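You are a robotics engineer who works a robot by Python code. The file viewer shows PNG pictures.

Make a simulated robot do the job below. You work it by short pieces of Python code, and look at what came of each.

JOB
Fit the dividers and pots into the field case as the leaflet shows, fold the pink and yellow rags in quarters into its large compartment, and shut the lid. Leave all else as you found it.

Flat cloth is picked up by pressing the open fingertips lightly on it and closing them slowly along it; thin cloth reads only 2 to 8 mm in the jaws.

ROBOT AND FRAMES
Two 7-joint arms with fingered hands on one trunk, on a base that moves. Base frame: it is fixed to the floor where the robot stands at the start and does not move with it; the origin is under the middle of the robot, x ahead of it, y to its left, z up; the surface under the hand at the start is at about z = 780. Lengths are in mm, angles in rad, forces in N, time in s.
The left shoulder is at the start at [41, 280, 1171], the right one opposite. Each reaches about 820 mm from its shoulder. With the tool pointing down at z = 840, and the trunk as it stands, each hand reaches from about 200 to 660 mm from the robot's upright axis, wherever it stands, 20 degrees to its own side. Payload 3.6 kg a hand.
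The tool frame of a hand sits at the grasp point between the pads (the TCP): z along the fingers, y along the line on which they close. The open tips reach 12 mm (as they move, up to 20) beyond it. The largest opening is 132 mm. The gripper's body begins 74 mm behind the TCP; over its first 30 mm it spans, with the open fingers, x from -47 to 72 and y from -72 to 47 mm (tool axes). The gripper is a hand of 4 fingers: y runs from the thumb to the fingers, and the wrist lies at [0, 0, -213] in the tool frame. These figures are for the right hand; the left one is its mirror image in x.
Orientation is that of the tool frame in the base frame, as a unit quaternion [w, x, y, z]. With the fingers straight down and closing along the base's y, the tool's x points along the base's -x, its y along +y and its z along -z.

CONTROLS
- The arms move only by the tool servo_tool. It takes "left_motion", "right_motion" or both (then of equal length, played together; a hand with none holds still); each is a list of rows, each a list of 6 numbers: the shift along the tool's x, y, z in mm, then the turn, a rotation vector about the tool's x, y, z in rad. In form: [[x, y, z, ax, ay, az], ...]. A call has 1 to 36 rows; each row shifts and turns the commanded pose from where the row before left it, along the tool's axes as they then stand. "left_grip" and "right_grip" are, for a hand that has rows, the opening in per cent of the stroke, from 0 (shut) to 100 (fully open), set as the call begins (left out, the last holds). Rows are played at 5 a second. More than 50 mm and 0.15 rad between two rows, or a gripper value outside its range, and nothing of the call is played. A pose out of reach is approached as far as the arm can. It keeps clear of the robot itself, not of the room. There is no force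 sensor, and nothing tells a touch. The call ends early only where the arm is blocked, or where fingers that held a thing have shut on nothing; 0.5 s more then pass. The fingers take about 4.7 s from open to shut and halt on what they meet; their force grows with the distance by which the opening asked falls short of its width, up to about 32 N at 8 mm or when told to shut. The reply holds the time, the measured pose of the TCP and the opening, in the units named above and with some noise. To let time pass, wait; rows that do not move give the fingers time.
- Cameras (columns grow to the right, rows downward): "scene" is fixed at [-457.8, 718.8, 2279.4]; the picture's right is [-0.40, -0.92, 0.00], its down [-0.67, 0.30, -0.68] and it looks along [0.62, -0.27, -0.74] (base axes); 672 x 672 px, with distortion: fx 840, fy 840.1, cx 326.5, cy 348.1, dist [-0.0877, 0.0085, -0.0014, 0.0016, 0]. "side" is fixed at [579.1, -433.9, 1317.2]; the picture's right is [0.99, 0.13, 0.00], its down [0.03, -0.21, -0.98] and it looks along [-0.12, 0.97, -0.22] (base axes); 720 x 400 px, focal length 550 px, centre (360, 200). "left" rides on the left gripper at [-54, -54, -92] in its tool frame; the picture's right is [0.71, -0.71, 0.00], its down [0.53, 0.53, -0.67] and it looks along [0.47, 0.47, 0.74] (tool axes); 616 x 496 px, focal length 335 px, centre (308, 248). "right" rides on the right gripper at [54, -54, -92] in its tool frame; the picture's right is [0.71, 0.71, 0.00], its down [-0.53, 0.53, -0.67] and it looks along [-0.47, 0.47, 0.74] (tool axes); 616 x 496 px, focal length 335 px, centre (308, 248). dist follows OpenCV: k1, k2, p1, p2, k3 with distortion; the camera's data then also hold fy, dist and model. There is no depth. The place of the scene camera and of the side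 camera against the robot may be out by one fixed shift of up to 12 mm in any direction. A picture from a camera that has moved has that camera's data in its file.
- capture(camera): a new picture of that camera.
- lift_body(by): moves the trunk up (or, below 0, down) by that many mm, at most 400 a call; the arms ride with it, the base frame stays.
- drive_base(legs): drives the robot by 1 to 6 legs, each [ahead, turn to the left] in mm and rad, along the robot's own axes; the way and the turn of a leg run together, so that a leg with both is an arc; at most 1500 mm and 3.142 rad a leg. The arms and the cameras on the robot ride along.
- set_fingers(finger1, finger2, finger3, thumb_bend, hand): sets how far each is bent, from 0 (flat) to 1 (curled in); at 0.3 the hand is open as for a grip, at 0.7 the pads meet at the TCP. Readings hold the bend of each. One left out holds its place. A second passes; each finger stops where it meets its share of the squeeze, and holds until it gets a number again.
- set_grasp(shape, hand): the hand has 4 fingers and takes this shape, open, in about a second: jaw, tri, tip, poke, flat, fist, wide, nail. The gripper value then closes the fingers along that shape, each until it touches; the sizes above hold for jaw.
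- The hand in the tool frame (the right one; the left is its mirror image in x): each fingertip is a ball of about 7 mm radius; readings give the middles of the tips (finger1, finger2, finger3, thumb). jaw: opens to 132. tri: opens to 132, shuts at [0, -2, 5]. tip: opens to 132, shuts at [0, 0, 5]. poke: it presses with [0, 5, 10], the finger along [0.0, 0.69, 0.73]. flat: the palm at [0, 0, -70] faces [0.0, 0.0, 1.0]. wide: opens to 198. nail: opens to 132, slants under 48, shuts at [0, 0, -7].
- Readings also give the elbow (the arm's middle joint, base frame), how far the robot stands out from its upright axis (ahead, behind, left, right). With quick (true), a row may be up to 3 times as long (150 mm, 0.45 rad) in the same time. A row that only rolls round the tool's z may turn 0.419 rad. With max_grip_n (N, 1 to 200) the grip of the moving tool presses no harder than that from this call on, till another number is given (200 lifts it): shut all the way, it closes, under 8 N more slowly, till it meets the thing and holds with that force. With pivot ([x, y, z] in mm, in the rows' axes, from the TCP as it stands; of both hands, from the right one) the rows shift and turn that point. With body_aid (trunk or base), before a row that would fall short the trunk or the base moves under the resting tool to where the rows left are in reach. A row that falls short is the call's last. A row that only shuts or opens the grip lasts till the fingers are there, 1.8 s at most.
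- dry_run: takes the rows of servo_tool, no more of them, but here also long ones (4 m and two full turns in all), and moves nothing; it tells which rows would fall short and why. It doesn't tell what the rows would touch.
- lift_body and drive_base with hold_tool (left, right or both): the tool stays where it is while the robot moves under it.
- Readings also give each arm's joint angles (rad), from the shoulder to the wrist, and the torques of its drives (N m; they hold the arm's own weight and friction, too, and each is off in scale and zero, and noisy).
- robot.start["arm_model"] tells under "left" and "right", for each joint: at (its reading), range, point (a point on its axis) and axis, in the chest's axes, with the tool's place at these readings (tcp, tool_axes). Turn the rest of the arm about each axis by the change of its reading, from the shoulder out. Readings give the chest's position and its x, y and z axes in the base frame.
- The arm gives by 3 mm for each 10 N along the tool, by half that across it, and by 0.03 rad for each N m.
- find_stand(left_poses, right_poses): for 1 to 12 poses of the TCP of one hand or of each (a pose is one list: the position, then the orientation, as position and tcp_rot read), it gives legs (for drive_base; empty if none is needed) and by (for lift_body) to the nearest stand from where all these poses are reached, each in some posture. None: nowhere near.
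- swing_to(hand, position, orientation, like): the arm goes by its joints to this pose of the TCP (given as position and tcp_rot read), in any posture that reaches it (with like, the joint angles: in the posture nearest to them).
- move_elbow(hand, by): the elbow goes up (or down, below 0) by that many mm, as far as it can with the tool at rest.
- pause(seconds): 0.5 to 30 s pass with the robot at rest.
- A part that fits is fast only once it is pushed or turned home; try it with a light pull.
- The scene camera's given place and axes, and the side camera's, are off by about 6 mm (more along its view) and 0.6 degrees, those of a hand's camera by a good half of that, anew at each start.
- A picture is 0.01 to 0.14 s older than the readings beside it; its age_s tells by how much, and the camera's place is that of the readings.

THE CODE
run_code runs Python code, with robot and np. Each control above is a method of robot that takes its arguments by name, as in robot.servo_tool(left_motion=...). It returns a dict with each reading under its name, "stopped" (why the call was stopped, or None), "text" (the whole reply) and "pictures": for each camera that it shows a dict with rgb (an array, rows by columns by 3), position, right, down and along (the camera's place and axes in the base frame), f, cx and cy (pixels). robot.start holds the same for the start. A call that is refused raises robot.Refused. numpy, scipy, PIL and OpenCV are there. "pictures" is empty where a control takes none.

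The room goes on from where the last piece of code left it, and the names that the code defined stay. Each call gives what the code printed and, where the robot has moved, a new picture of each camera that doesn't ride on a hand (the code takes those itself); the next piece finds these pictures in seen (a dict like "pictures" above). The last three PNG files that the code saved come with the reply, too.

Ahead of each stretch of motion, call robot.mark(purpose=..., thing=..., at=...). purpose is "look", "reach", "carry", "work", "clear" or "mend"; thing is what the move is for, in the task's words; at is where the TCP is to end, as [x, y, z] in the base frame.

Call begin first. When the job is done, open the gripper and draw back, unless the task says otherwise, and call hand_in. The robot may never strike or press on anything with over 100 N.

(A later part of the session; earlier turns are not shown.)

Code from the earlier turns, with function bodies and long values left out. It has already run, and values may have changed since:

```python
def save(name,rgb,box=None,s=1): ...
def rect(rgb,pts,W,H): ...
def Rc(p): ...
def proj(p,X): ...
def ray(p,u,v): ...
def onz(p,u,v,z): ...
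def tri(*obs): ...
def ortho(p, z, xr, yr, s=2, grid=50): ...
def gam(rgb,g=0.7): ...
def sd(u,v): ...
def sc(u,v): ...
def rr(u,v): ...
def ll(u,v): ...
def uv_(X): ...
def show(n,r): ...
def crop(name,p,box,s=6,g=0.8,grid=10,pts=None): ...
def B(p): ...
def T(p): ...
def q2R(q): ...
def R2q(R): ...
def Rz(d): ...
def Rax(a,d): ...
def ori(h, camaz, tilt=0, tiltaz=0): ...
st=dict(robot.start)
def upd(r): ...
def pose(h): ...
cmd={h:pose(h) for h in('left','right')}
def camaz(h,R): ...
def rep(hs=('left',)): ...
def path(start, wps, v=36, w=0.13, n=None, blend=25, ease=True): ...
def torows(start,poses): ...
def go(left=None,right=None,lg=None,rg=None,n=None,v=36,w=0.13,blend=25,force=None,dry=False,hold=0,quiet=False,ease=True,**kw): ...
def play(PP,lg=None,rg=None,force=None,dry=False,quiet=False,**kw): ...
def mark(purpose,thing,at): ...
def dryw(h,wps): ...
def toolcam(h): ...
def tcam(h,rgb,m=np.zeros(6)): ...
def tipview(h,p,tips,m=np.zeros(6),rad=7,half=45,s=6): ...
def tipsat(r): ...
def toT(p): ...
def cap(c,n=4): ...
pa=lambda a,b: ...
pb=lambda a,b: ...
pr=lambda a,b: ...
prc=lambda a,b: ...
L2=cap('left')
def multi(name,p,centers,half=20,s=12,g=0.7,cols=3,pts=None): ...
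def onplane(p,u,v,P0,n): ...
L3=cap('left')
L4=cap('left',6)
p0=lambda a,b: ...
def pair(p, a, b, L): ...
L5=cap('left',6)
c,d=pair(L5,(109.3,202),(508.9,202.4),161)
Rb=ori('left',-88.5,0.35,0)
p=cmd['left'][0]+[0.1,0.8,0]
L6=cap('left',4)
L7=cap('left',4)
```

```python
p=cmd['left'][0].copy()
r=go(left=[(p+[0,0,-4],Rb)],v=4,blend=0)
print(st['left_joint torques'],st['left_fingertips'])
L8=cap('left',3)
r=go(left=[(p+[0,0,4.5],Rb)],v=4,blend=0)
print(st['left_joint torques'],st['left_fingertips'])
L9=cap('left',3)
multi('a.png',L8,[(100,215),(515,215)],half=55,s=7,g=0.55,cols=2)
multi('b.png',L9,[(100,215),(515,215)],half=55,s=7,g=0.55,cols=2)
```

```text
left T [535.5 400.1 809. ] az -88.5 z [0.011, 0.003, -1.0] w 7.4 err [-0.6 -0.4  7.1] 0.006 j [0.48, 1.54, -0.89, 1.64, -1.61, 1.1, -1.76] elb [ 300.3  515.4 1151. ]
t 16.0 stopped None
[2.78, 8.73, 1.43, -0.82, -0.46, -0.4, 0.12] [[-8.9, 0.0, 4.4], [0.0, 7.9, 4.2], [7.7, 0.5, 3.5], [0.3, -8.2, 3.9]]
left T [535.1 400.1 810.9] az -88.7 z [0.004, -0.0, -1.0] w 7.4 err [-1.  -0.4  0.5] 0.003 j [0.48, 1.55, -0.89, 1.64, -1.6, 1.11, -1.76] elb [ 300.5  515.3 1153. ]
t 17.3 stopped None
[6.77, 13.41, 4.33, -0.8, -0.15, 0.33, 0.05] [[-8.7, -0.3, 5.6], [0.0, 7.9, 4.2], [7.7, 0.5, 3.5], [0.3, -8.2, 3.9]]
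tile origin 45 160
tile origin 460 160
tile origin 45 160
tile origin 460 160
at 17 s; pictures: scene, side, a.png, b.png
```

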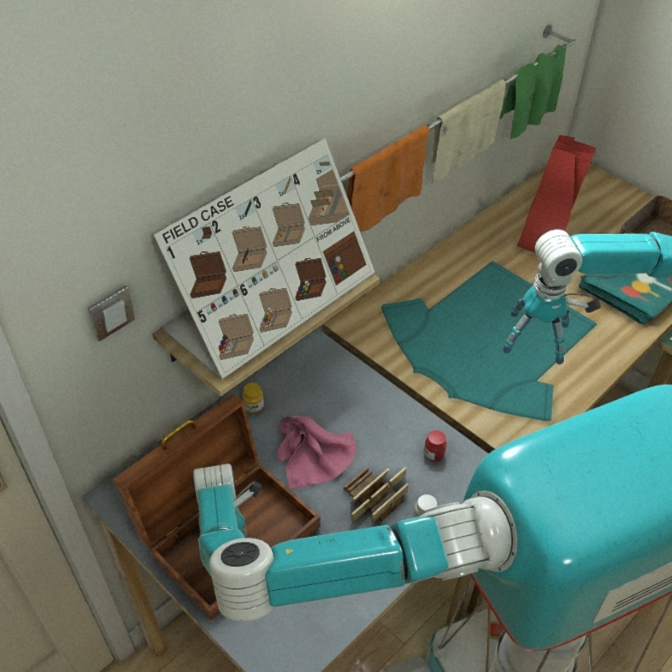

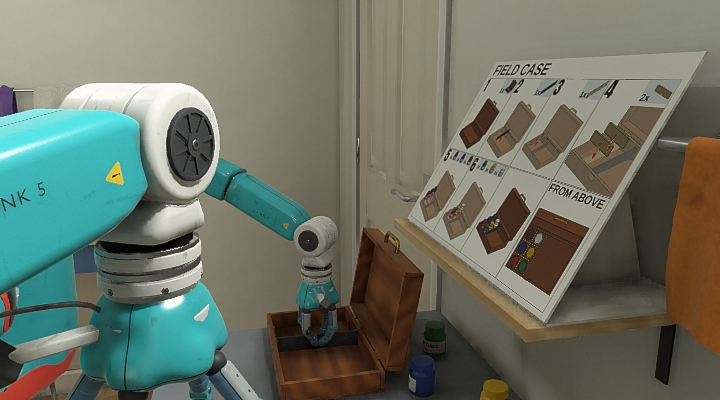

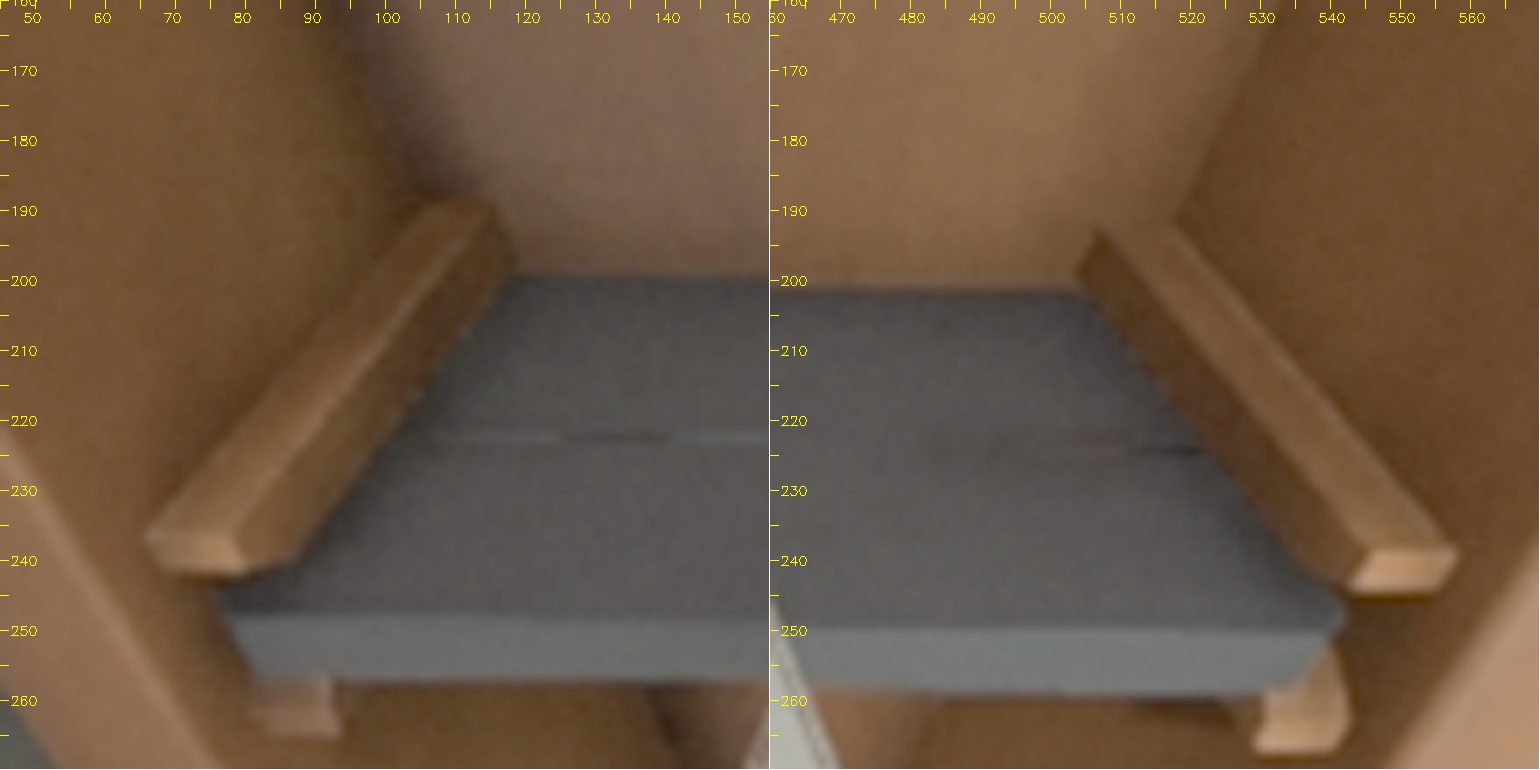

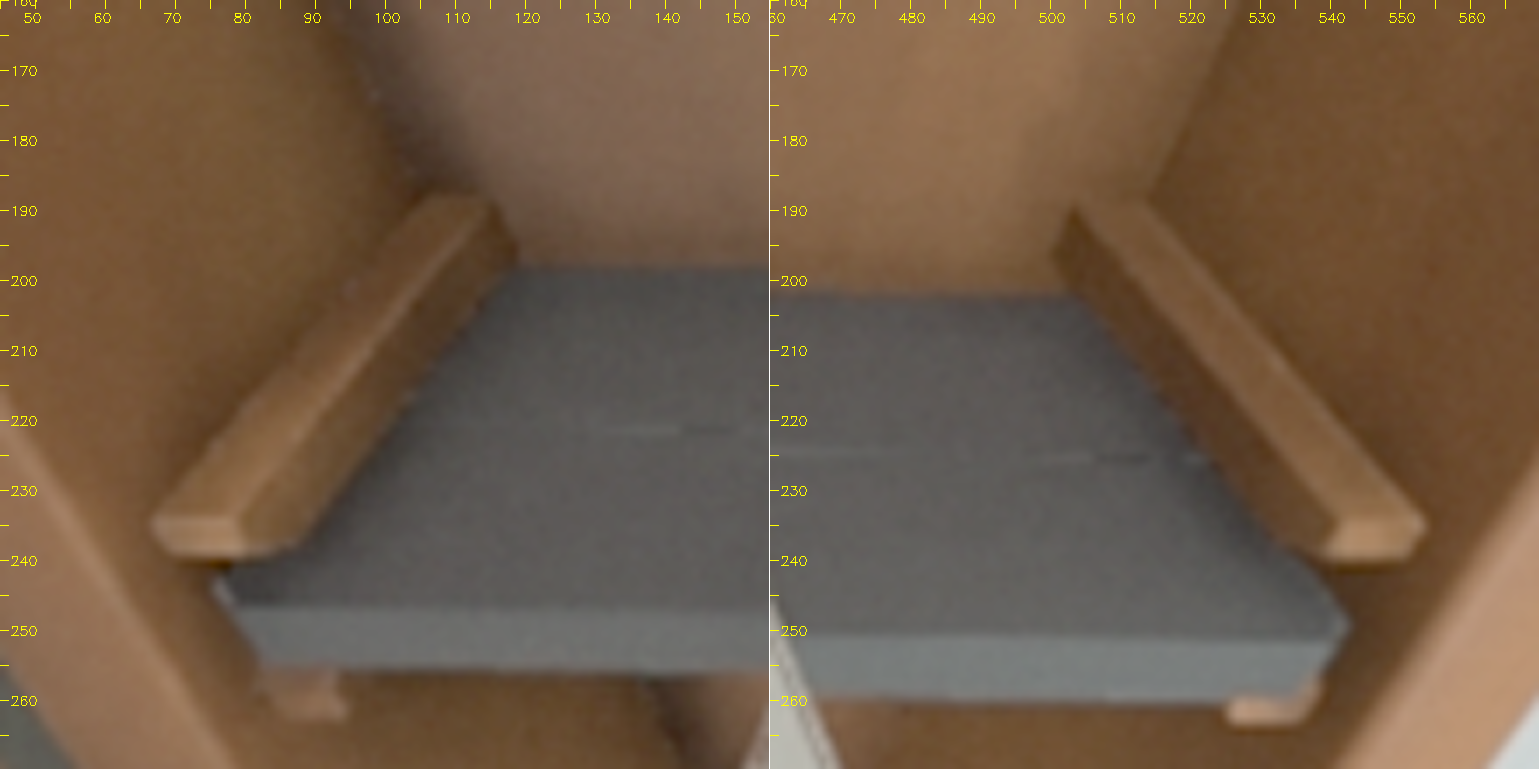

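```python
p=p+[0.3,-0.6,0]
r=go(left=[(p+[0,0,-7],Rb)],v=5,blend=0)
print(st['left_joint torques'],st['left_fingertips'])
L8=cap('left',3)
r=go(left=[(p+[0,0,4.5],Rb)],v=5,blend=0)
print(st['left_joint torques'],st['left_fingertips'])
L9=cap('left',3)
multi('a.png',L8,[(100,215),(515,215)],half=55,s=7,g=0.55,cols=2)
multi('b.png',L9,[(100,215),(515,215)],half=55,s=7,g=0.55,cols=2)
```

```text
left T [535.5 400.  809. ] az -88.5 z [0.012, 0.004, -1.0] w 7.6 err [-1.   0.1 10.1] 0.007 j [0.51, 1.55, -0.94, 1.64, -1.6, 1.09, -1.76] elb [ 303.   513.1 1154.9]
t 18.6 stopped None
[3.26, 7.78, 1.37, -0.7, -0.39, -0.85, 0.13] [[-8.6, 0.4, 4.0], [0.0, 7.9, 4.2], [7.7, 0.5, 3.5], [0.3, -8.2, 3.9]]
left T [535.1 399.8 811.1] az -88.7 z [0.003, 0.001, -1.0] w 7.6 err [-1.4 -0.1  0.7] 0.004 j [0.51, 1.56, -0.94, 1.64, -1.59, 1.1, -1.76] elb [ 302.   513.7 1156.8]
t 19.9 stopped None
[8.2, 12.51, 5.45, -0.62, -0.17, -0.32, 0.05] [[-8.6, 0.4, 4.0], [0.0, 7.9, 4.2], [7.7, 0.5, 3.5], [0.3, -8.2, 3.9]]
tile origin 45 160
tile origin 460 160
tile origin 45 160
tile origin 460 160
at 20 s; pictures: scene, side, a.png, b.png
```

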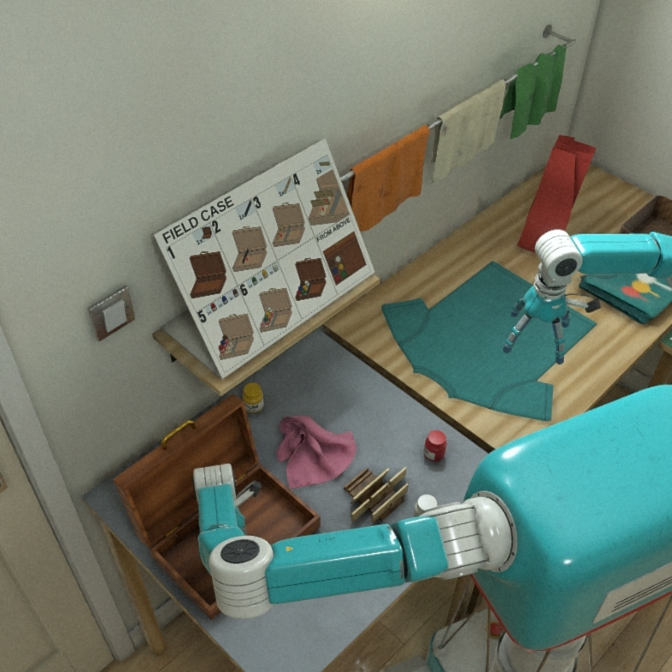

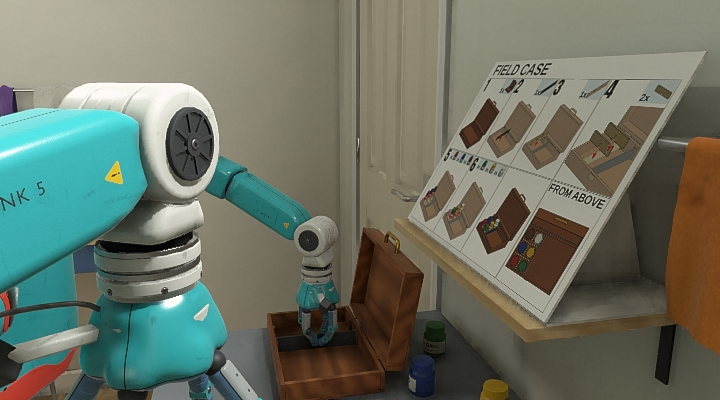

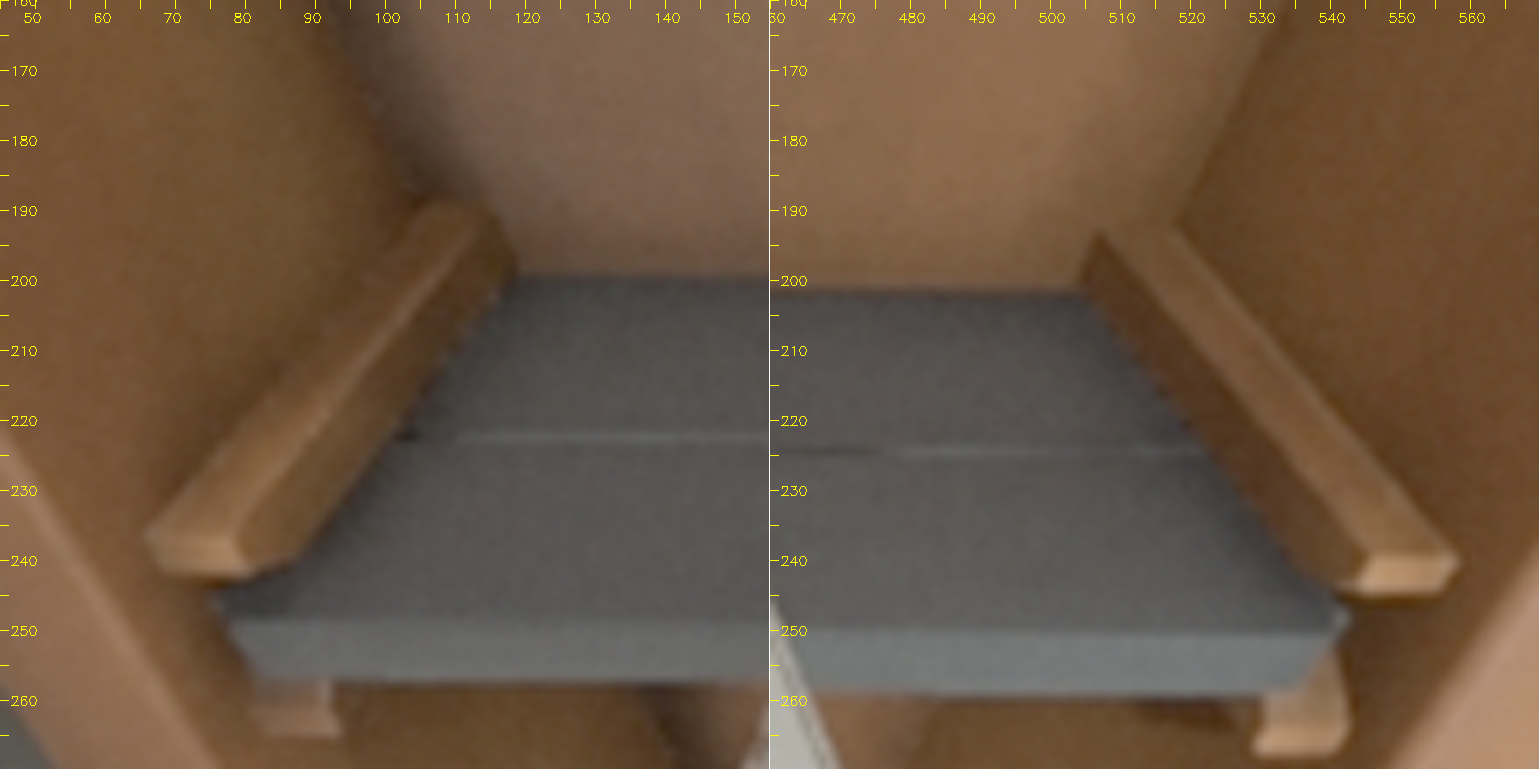

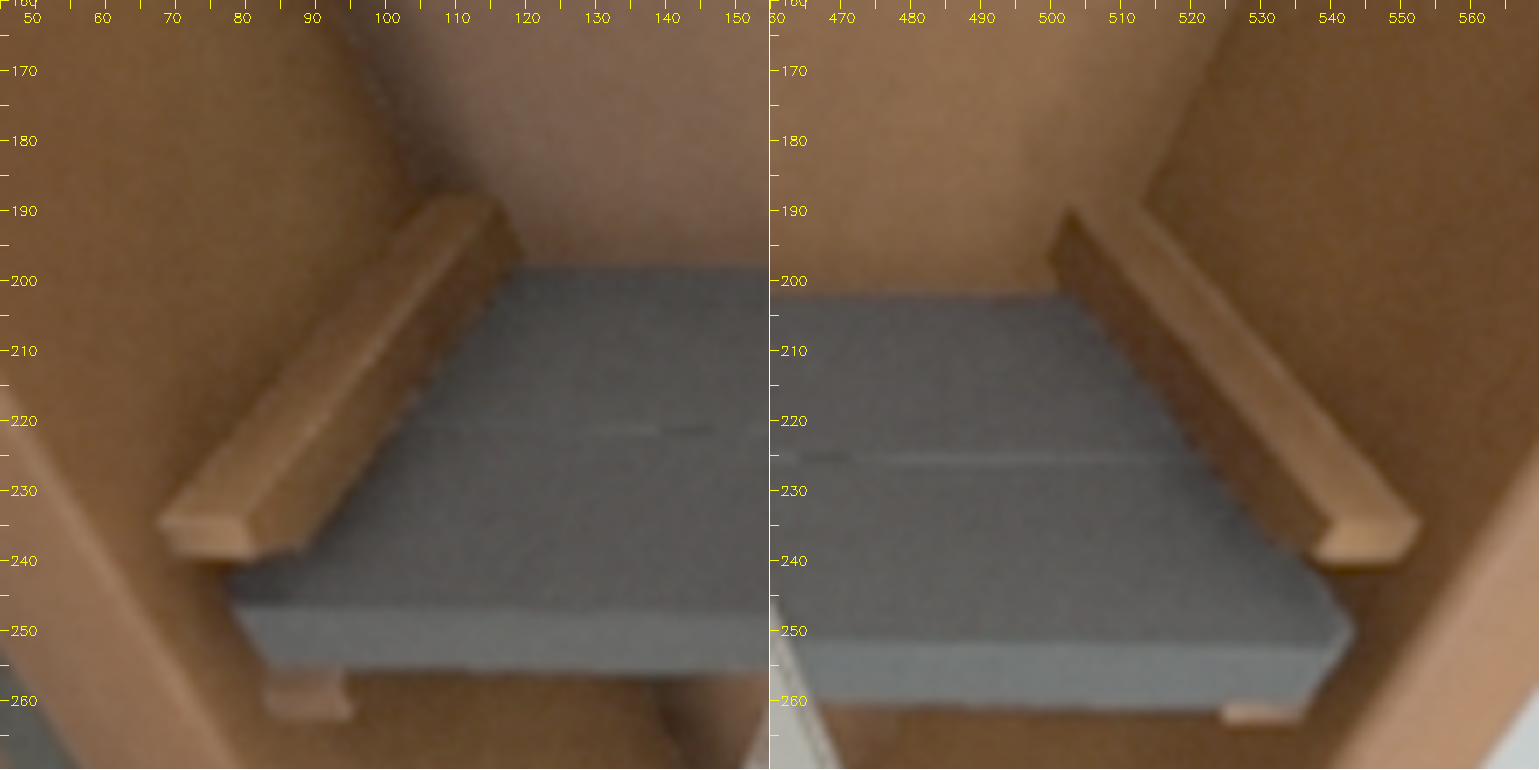

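```python
p=p+[-1.4,0.1,0]
r=go(left=[(p+[0,0,3],Rb),(p+[0,0,-4],Rb)],v=4,blend=0)
print(st['left_joint torques'],st['left_fingertips'])
L8=cap('left',3)
r=go(left=[(p+[0,0,4.5],Rb)],v=5,blend=0)
print(st['left_joint torques'],st['left_fingertips'])
L9=cap('left',3)
multi('a.png',L8,[(100,215),(515,215)],half=55,s=7,g=0.55,cols=2)
multi('b.png',L9,[(100,215),(515,215)],half=55,s=7,g=0.55,cols=2)
```

```text
left T [535.2 399.7 809.1] az -88.5 z [0.014, 0.003, -1.0] w 7.6 err [ 0.1 -0.3  7.2] 0.008 j [0.51, 1.56, -0.94, 1.64, -1.6, 1.08, -1.75] elb [ 301.9  513.7 1155.9]
t 21.2 stopped None
[3.9, 9.15, 1.95, 0.31, 0.06, -0.23, 0.1] [[-8.6, 0.4, 4.0], [0.0, 7.9, 4.2], [7.7, 0.5, 3.5], [0.3, -8.2, 3.9]]
left T [534.  399.8 811.5] az -88.7 z [0.004, -0.0, -1.0] w 7.4 err [-1.  -0.2  1.1] 0.003 j [0.51, 1.56, -0.93, 1.65, -1.59, 1.09, -1.76] elb [ 301.3  514.9 1158. ]
t 22.3 stopped None
[7.09, 11.96, 4.42, -0.58, -0.01, 0.09, 0.07] [[-8.6, 0.4, 4.0], [0.0, 7.9, 4.2], [7.7, 0.5, 3.5], [0.3, -8.2, 3.9]]
tile origin 45 160
tile origin 460 160
tile origin 45 160
tile origin 460 160
at 22 s; pictures: scene, side, a.png, b.png
```

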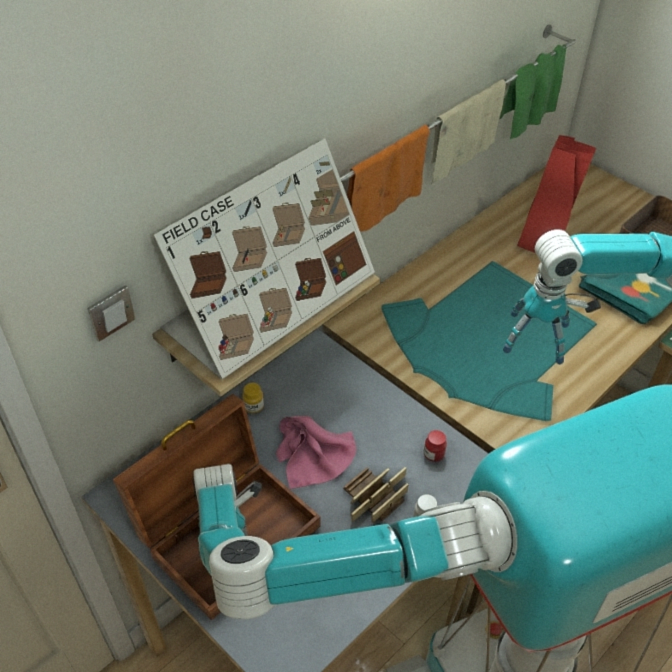

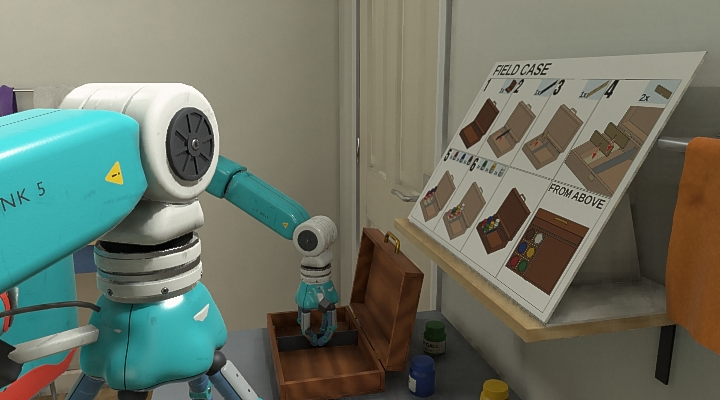

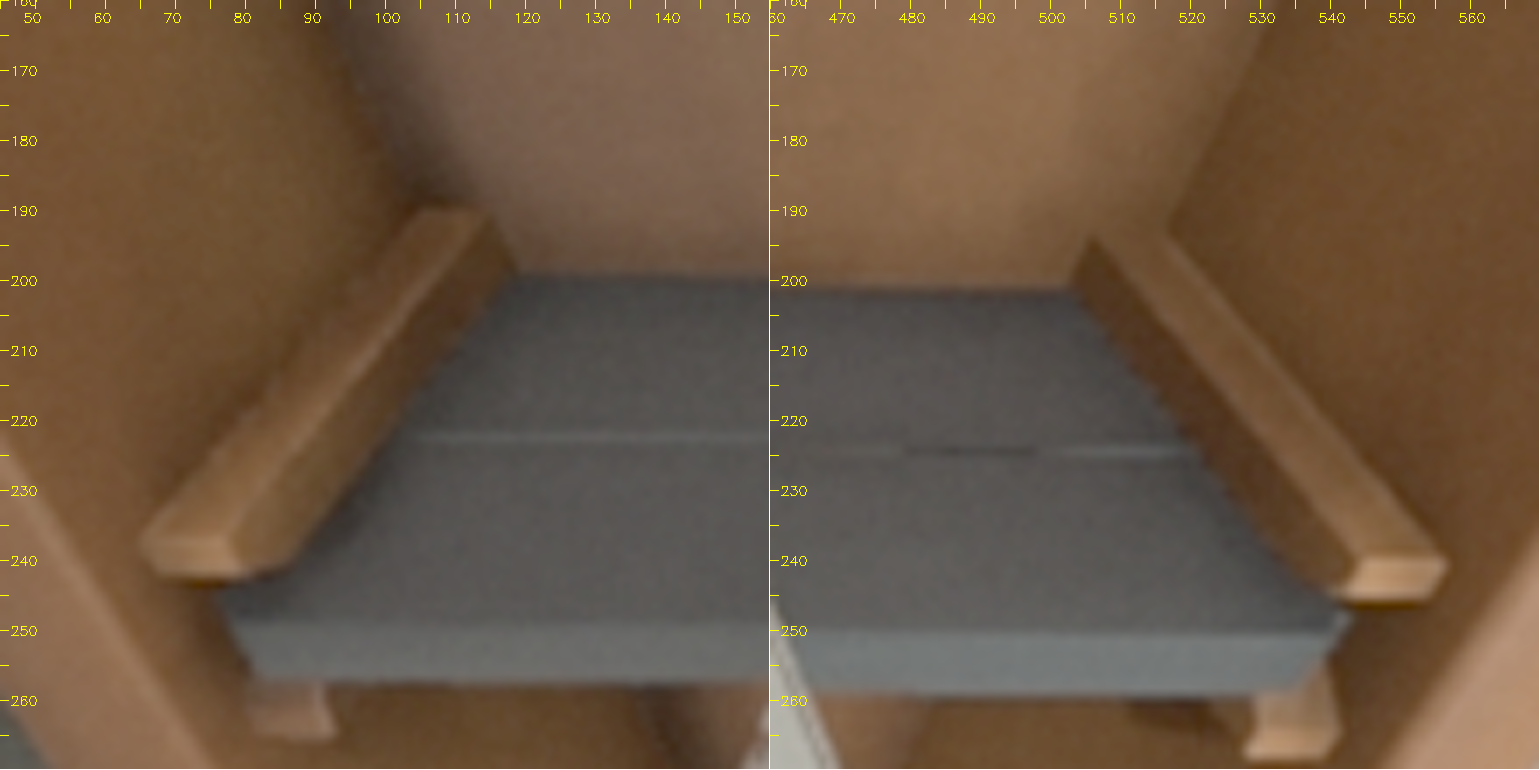

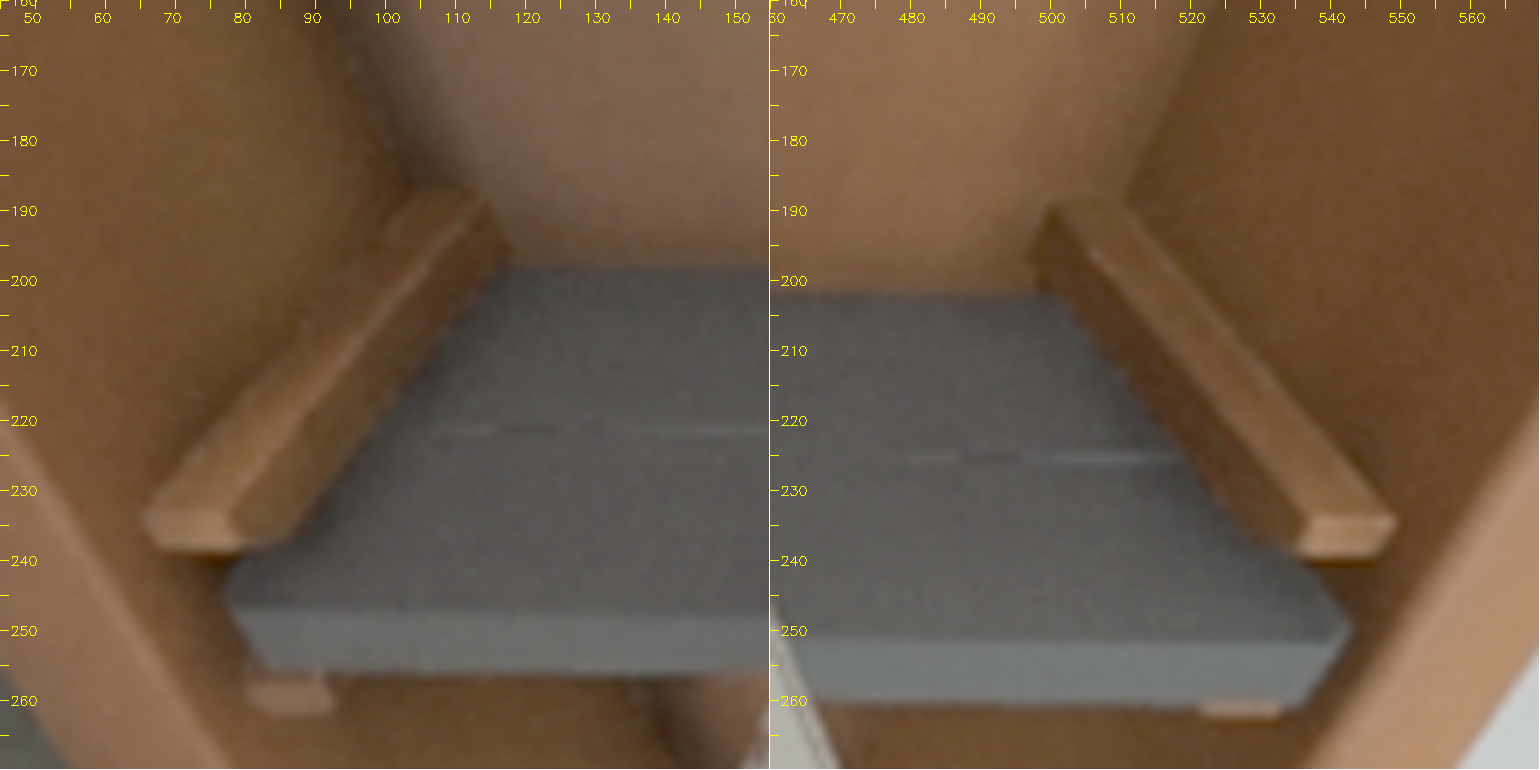

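```python
r=go(left=[(p+[0.4,0,-1],Rb)],v=5,blend=0)
mark('clear','black divider',(535,400,880))
r=go(left=[cmd['left']],lg=18,hold=1)
mark('reach','notched long divider',(410,93,808))
r=go(left=[((535,400,875),Rb),((500,300,885),ori('left',-60))],v=36)
L10=cap('left',4)
r=go(left=[((410,100,875),ori('left',0.8)),((410,92.5,846),ori('left',0.8))],v=36,blend=15)
L11=cap('left',4)
save('a.png',gam(L10['rgb'],0.7),None,2);save('b.png',gam(L11['rgb'],0.7),None,2)
print(pair(L2,(127,178.3),(501.8,178.8),161),pair(L3,(76.7,246),(541.5,246.4),161),L3['position'])
```

```text
left T [534.7 400.1 809. ] az -88.7 z [0.01, 0.001, -1.0] w 7.4 err [-0.8  0.1  4.1] 0.005 j [0.51, 1.56, -0.94, 1.64, -1.59, 1.09, -1.76] elb [ 302.2  514.7 1156. ]
t 23.4 stopped None
left T [534.3 400.7 805.9] az -88.5 z [0.004, -0.0, -1.0] w 25.5 err [-1.2  0.8  1. ] 0.002 j [0.5, 1.55, -0.94, 1.64, -1.59, 1.08, -1.76] elb [ 301.8  513.8 1153.9]
t 24.7 stopped None
left T [499.1 300.6 886.2] az -59.8 z [-0.003, 0.003, -1.0] w 25.6 err [-0.9  0.6  1.2] 0.005 j [0.65, 1.58, -0.86, 1.99, -1.62, 1.31, -0.89] elb [ 311.6  508.1 1177.1]
t 26.5 stopped None
left T [409.2  92.2 847.3] az 0.7 z [-0.006, -0.001, -1.0] w 25.6 err [-0.8 -0.3  1.3] 0.006 j [0.83, 0.96, -0.99, 2.16, -1.95, 1.63, 0.84] elb [ 395.6  382.  1055.9]
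t 29.1 stopped None
(array([472.7, 172.7, 812.6]), array([475.1,  11.8, 812.5])) (array([469.6, 172.5, 814.2]), array([471.8,  11.5, 813.9])) [548.1  93.3 900.6]
at 29 s; pictures: scene, side, a.png, b.png
```

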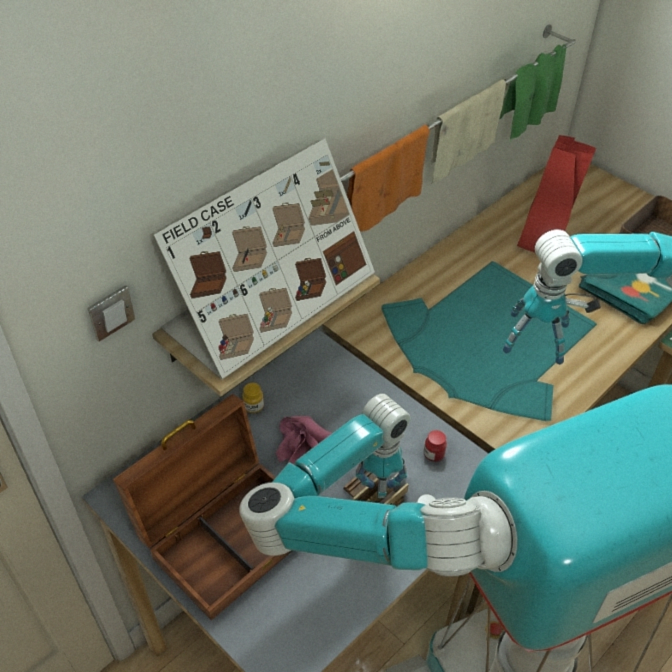

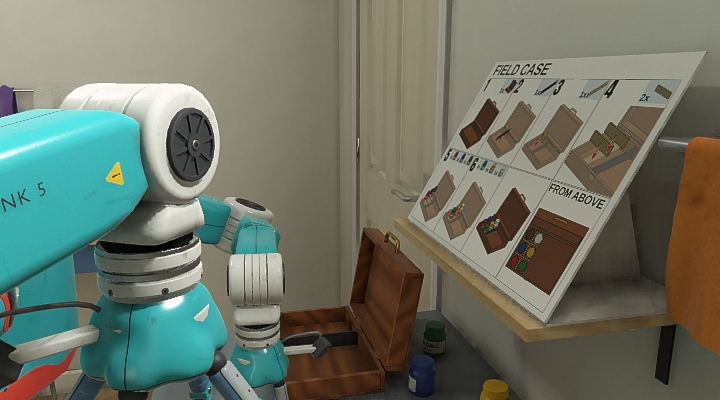

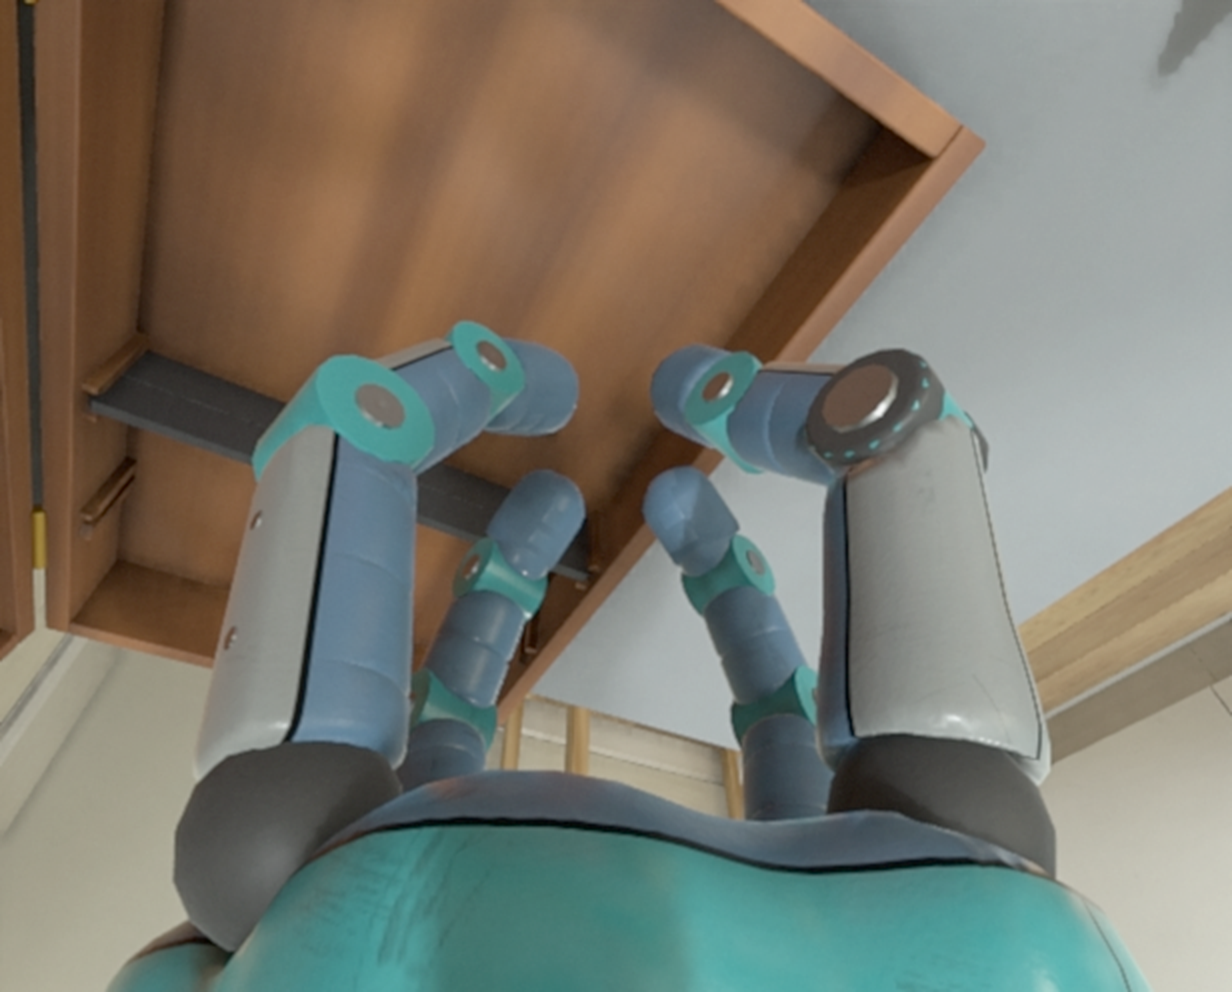

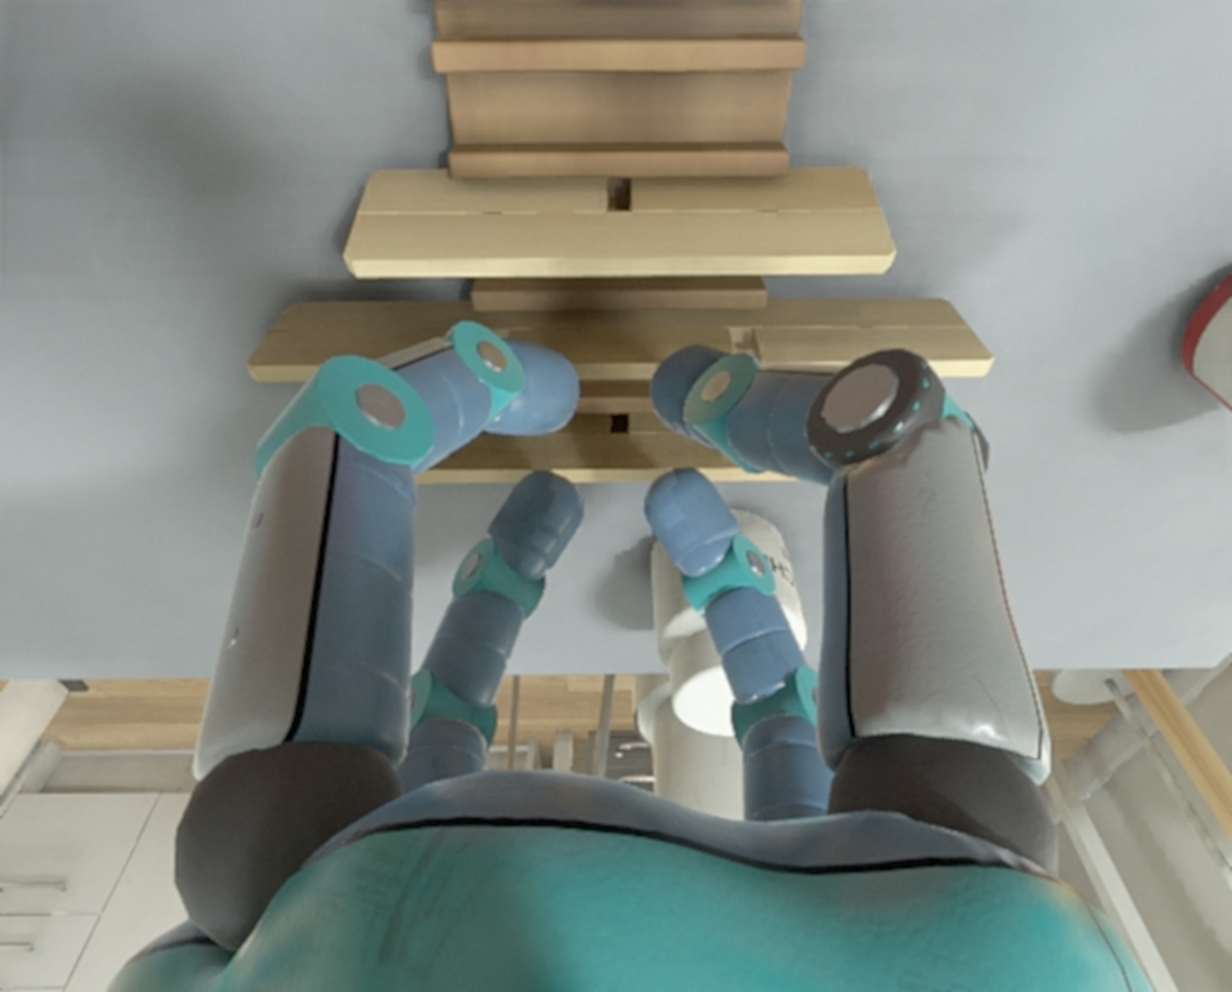

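```python
multi('a.png',L11,[(135,170),(487,168),(372,172),(182,112),(437,112),(310,103)],half=25,s=10,g=1.0)
```

```text
tile origin 110 145
tile origin 462 143
tile origin 347 147
tile origin 157 87
tile origin 412 87
tile origin 285 78
at 29 s; pictures: a.png
```

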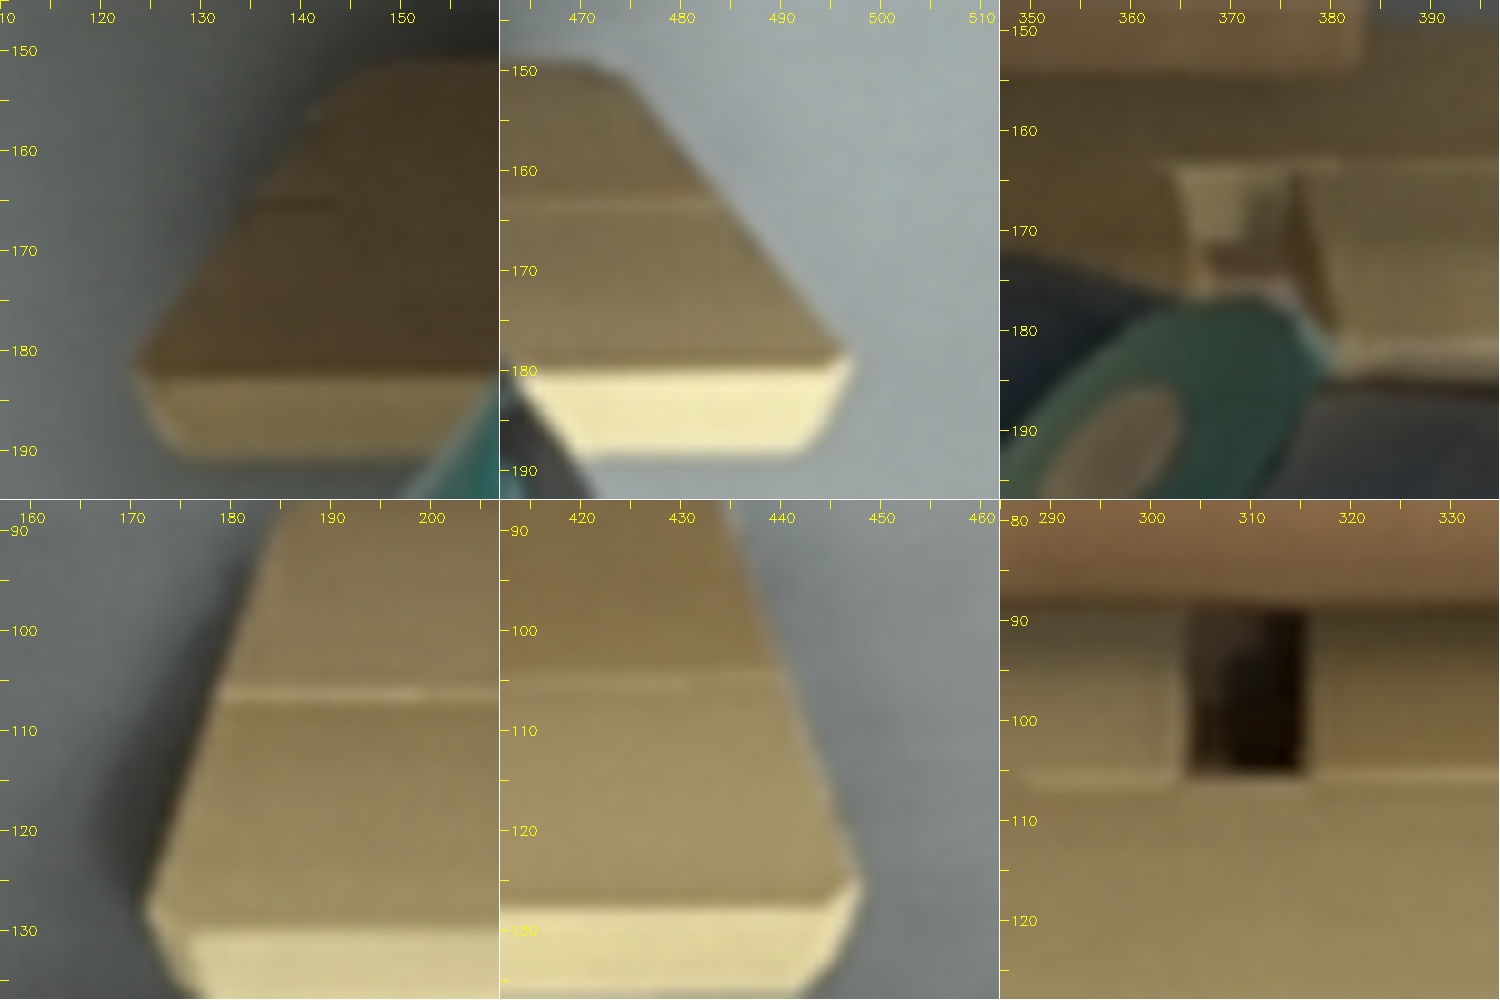

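```python
a,b=onz(L11,123.3,181,812.5),onz(L11,497.3,178.4,812.5); print(a,b,np.linalg.norm(a-b),L11['position'])
yaw=np.degrees(np.arctan2(b[0]-a[0],a[1]-b[1])); print('yaw',yaw)
s1a,s1b=onz(L11,171.6,128,812),onz(L11,448.3,125.3,812); print('short',s1a,s1b,np.linalg.norm(s1a-s1b))
m=(a+b)/2; camt=m+Rz(yaw)@np.array([77.4,0,0]); cur=cmd['left'][0]+Rz(yaw-0.8)@(L11['position']-cmd['left'][0])
d=camt-cur; d[2]=0; print(d)
tg=cmd['left'][0]+d; tg[2]=807.5
Rg=ori('left',yaw)
r=go(left=[(tg+[0,0,20],Rg),(tg,Rg)],v=20,blend=5)
r=go(left=[cmd['left']],lg=0,force=25,hold=1)
print(st['left_fingertips'])
L12=cap('left'); save('a.png',gam(L12['rgb'],0.8),None,2)
```

```text
[410.4 171.5 812.5] [413.3  10.7 812.5] 160.84177796335706 [487.1  92.5 938.9]
yaw 1.04826788231331
short [433.7 144.7 812. ] [435.9  38.2 812. ] 106.53061717739679
[ 2.1 -0.3  0. ]
left T [411.   92.3 808.6] az 1.2 z [-0.006, 0.001, -1.0] w 25.6 err [-1.2  0.1  1.1] 0.007 j [0.78, 0.93, -1.04, 2.1, -2.04, 1.57, 0.81] elb [ 387.6  380.5 1037.2]
t 30.1 stopped None
left T [411.1  92.4 808.7] az 1.2 z [-0.006, 0.001, -1.0] w 5.9 err [-1.   0.2  1.2] 0.007 j [0.78, 0.93, -1.04, 2.1, -2.04, 1.57, 0.81] elb [ 387.6  380.5 1037.2]
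t 31.7 stopped None
[[-8.5, 0.2, 5.5], [0.4, 7.8, 4.0], [6.9, 0.4, 5.3], [-0.3, -8.4, 3.5]]
at 32 s; pictures: scene, side, a.png
```

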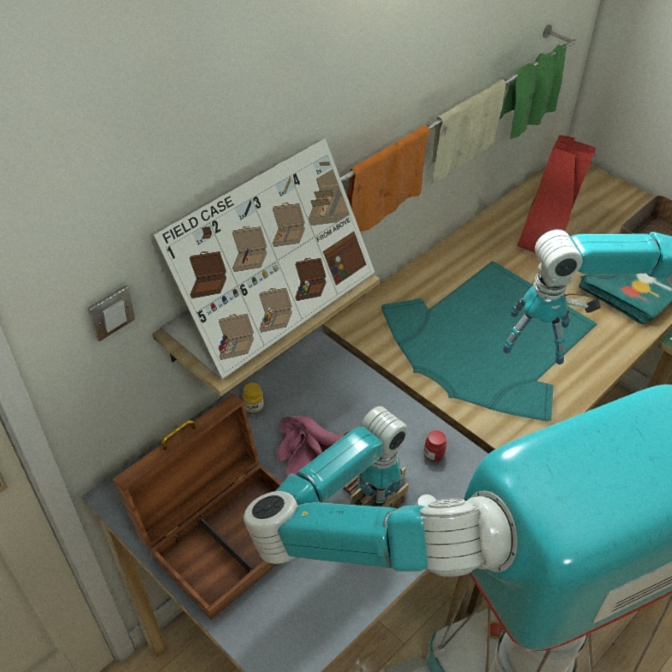

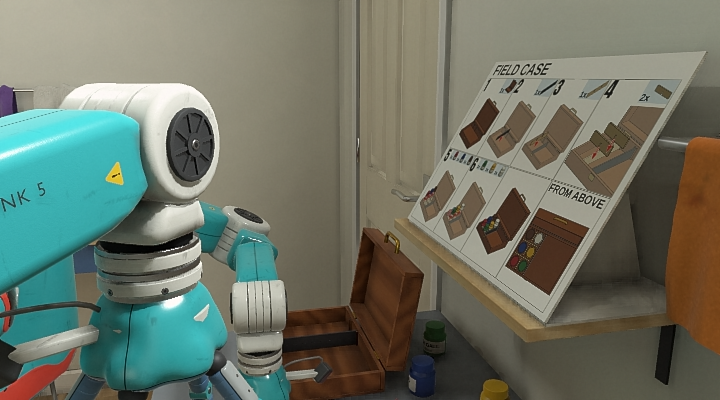

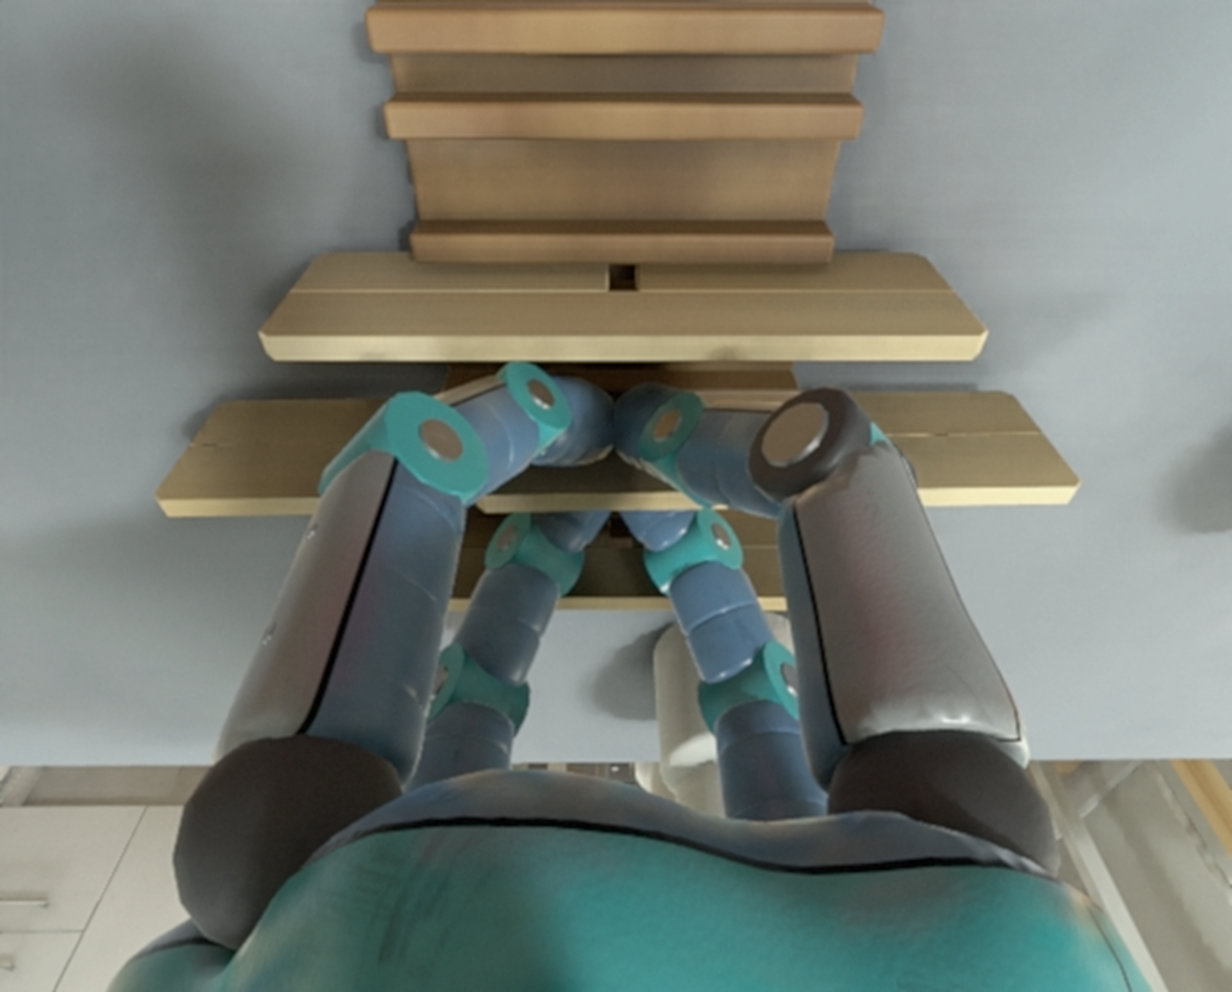

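```python
mark('carry','notched long divider',(534,457,808))
Rb=ori('left',-88.5,0.2,0)
r=go(left=[((412,92.3,885),Rg),((530,440,885),Rb),((534.2,456.5,851),Rb)],v=32)
L13=cap('left',6)
save('a.png',gam(L13['rgb'],0.7),None,2)
multi('b.png',L13,[(112,208),(505,205)],half=50,s=8,g=0.6,cols=2)
```

```text
left T [532.6 456.5 852. ] az -88.2 z [-0.001, 0.003, -1.0] w 6.1 err [-1.6 -0.   1. ] 0.007 j [0.43, 1.69, -0.86, 1.59, -1.43, 1.1, -1.94] elb [ 280.7  525.8 1192.9]
t 35.6 stopped None
tile origin 62 158
tile origin 455 155
at 36 s; pictures: scene, side, a.png, b.png
```

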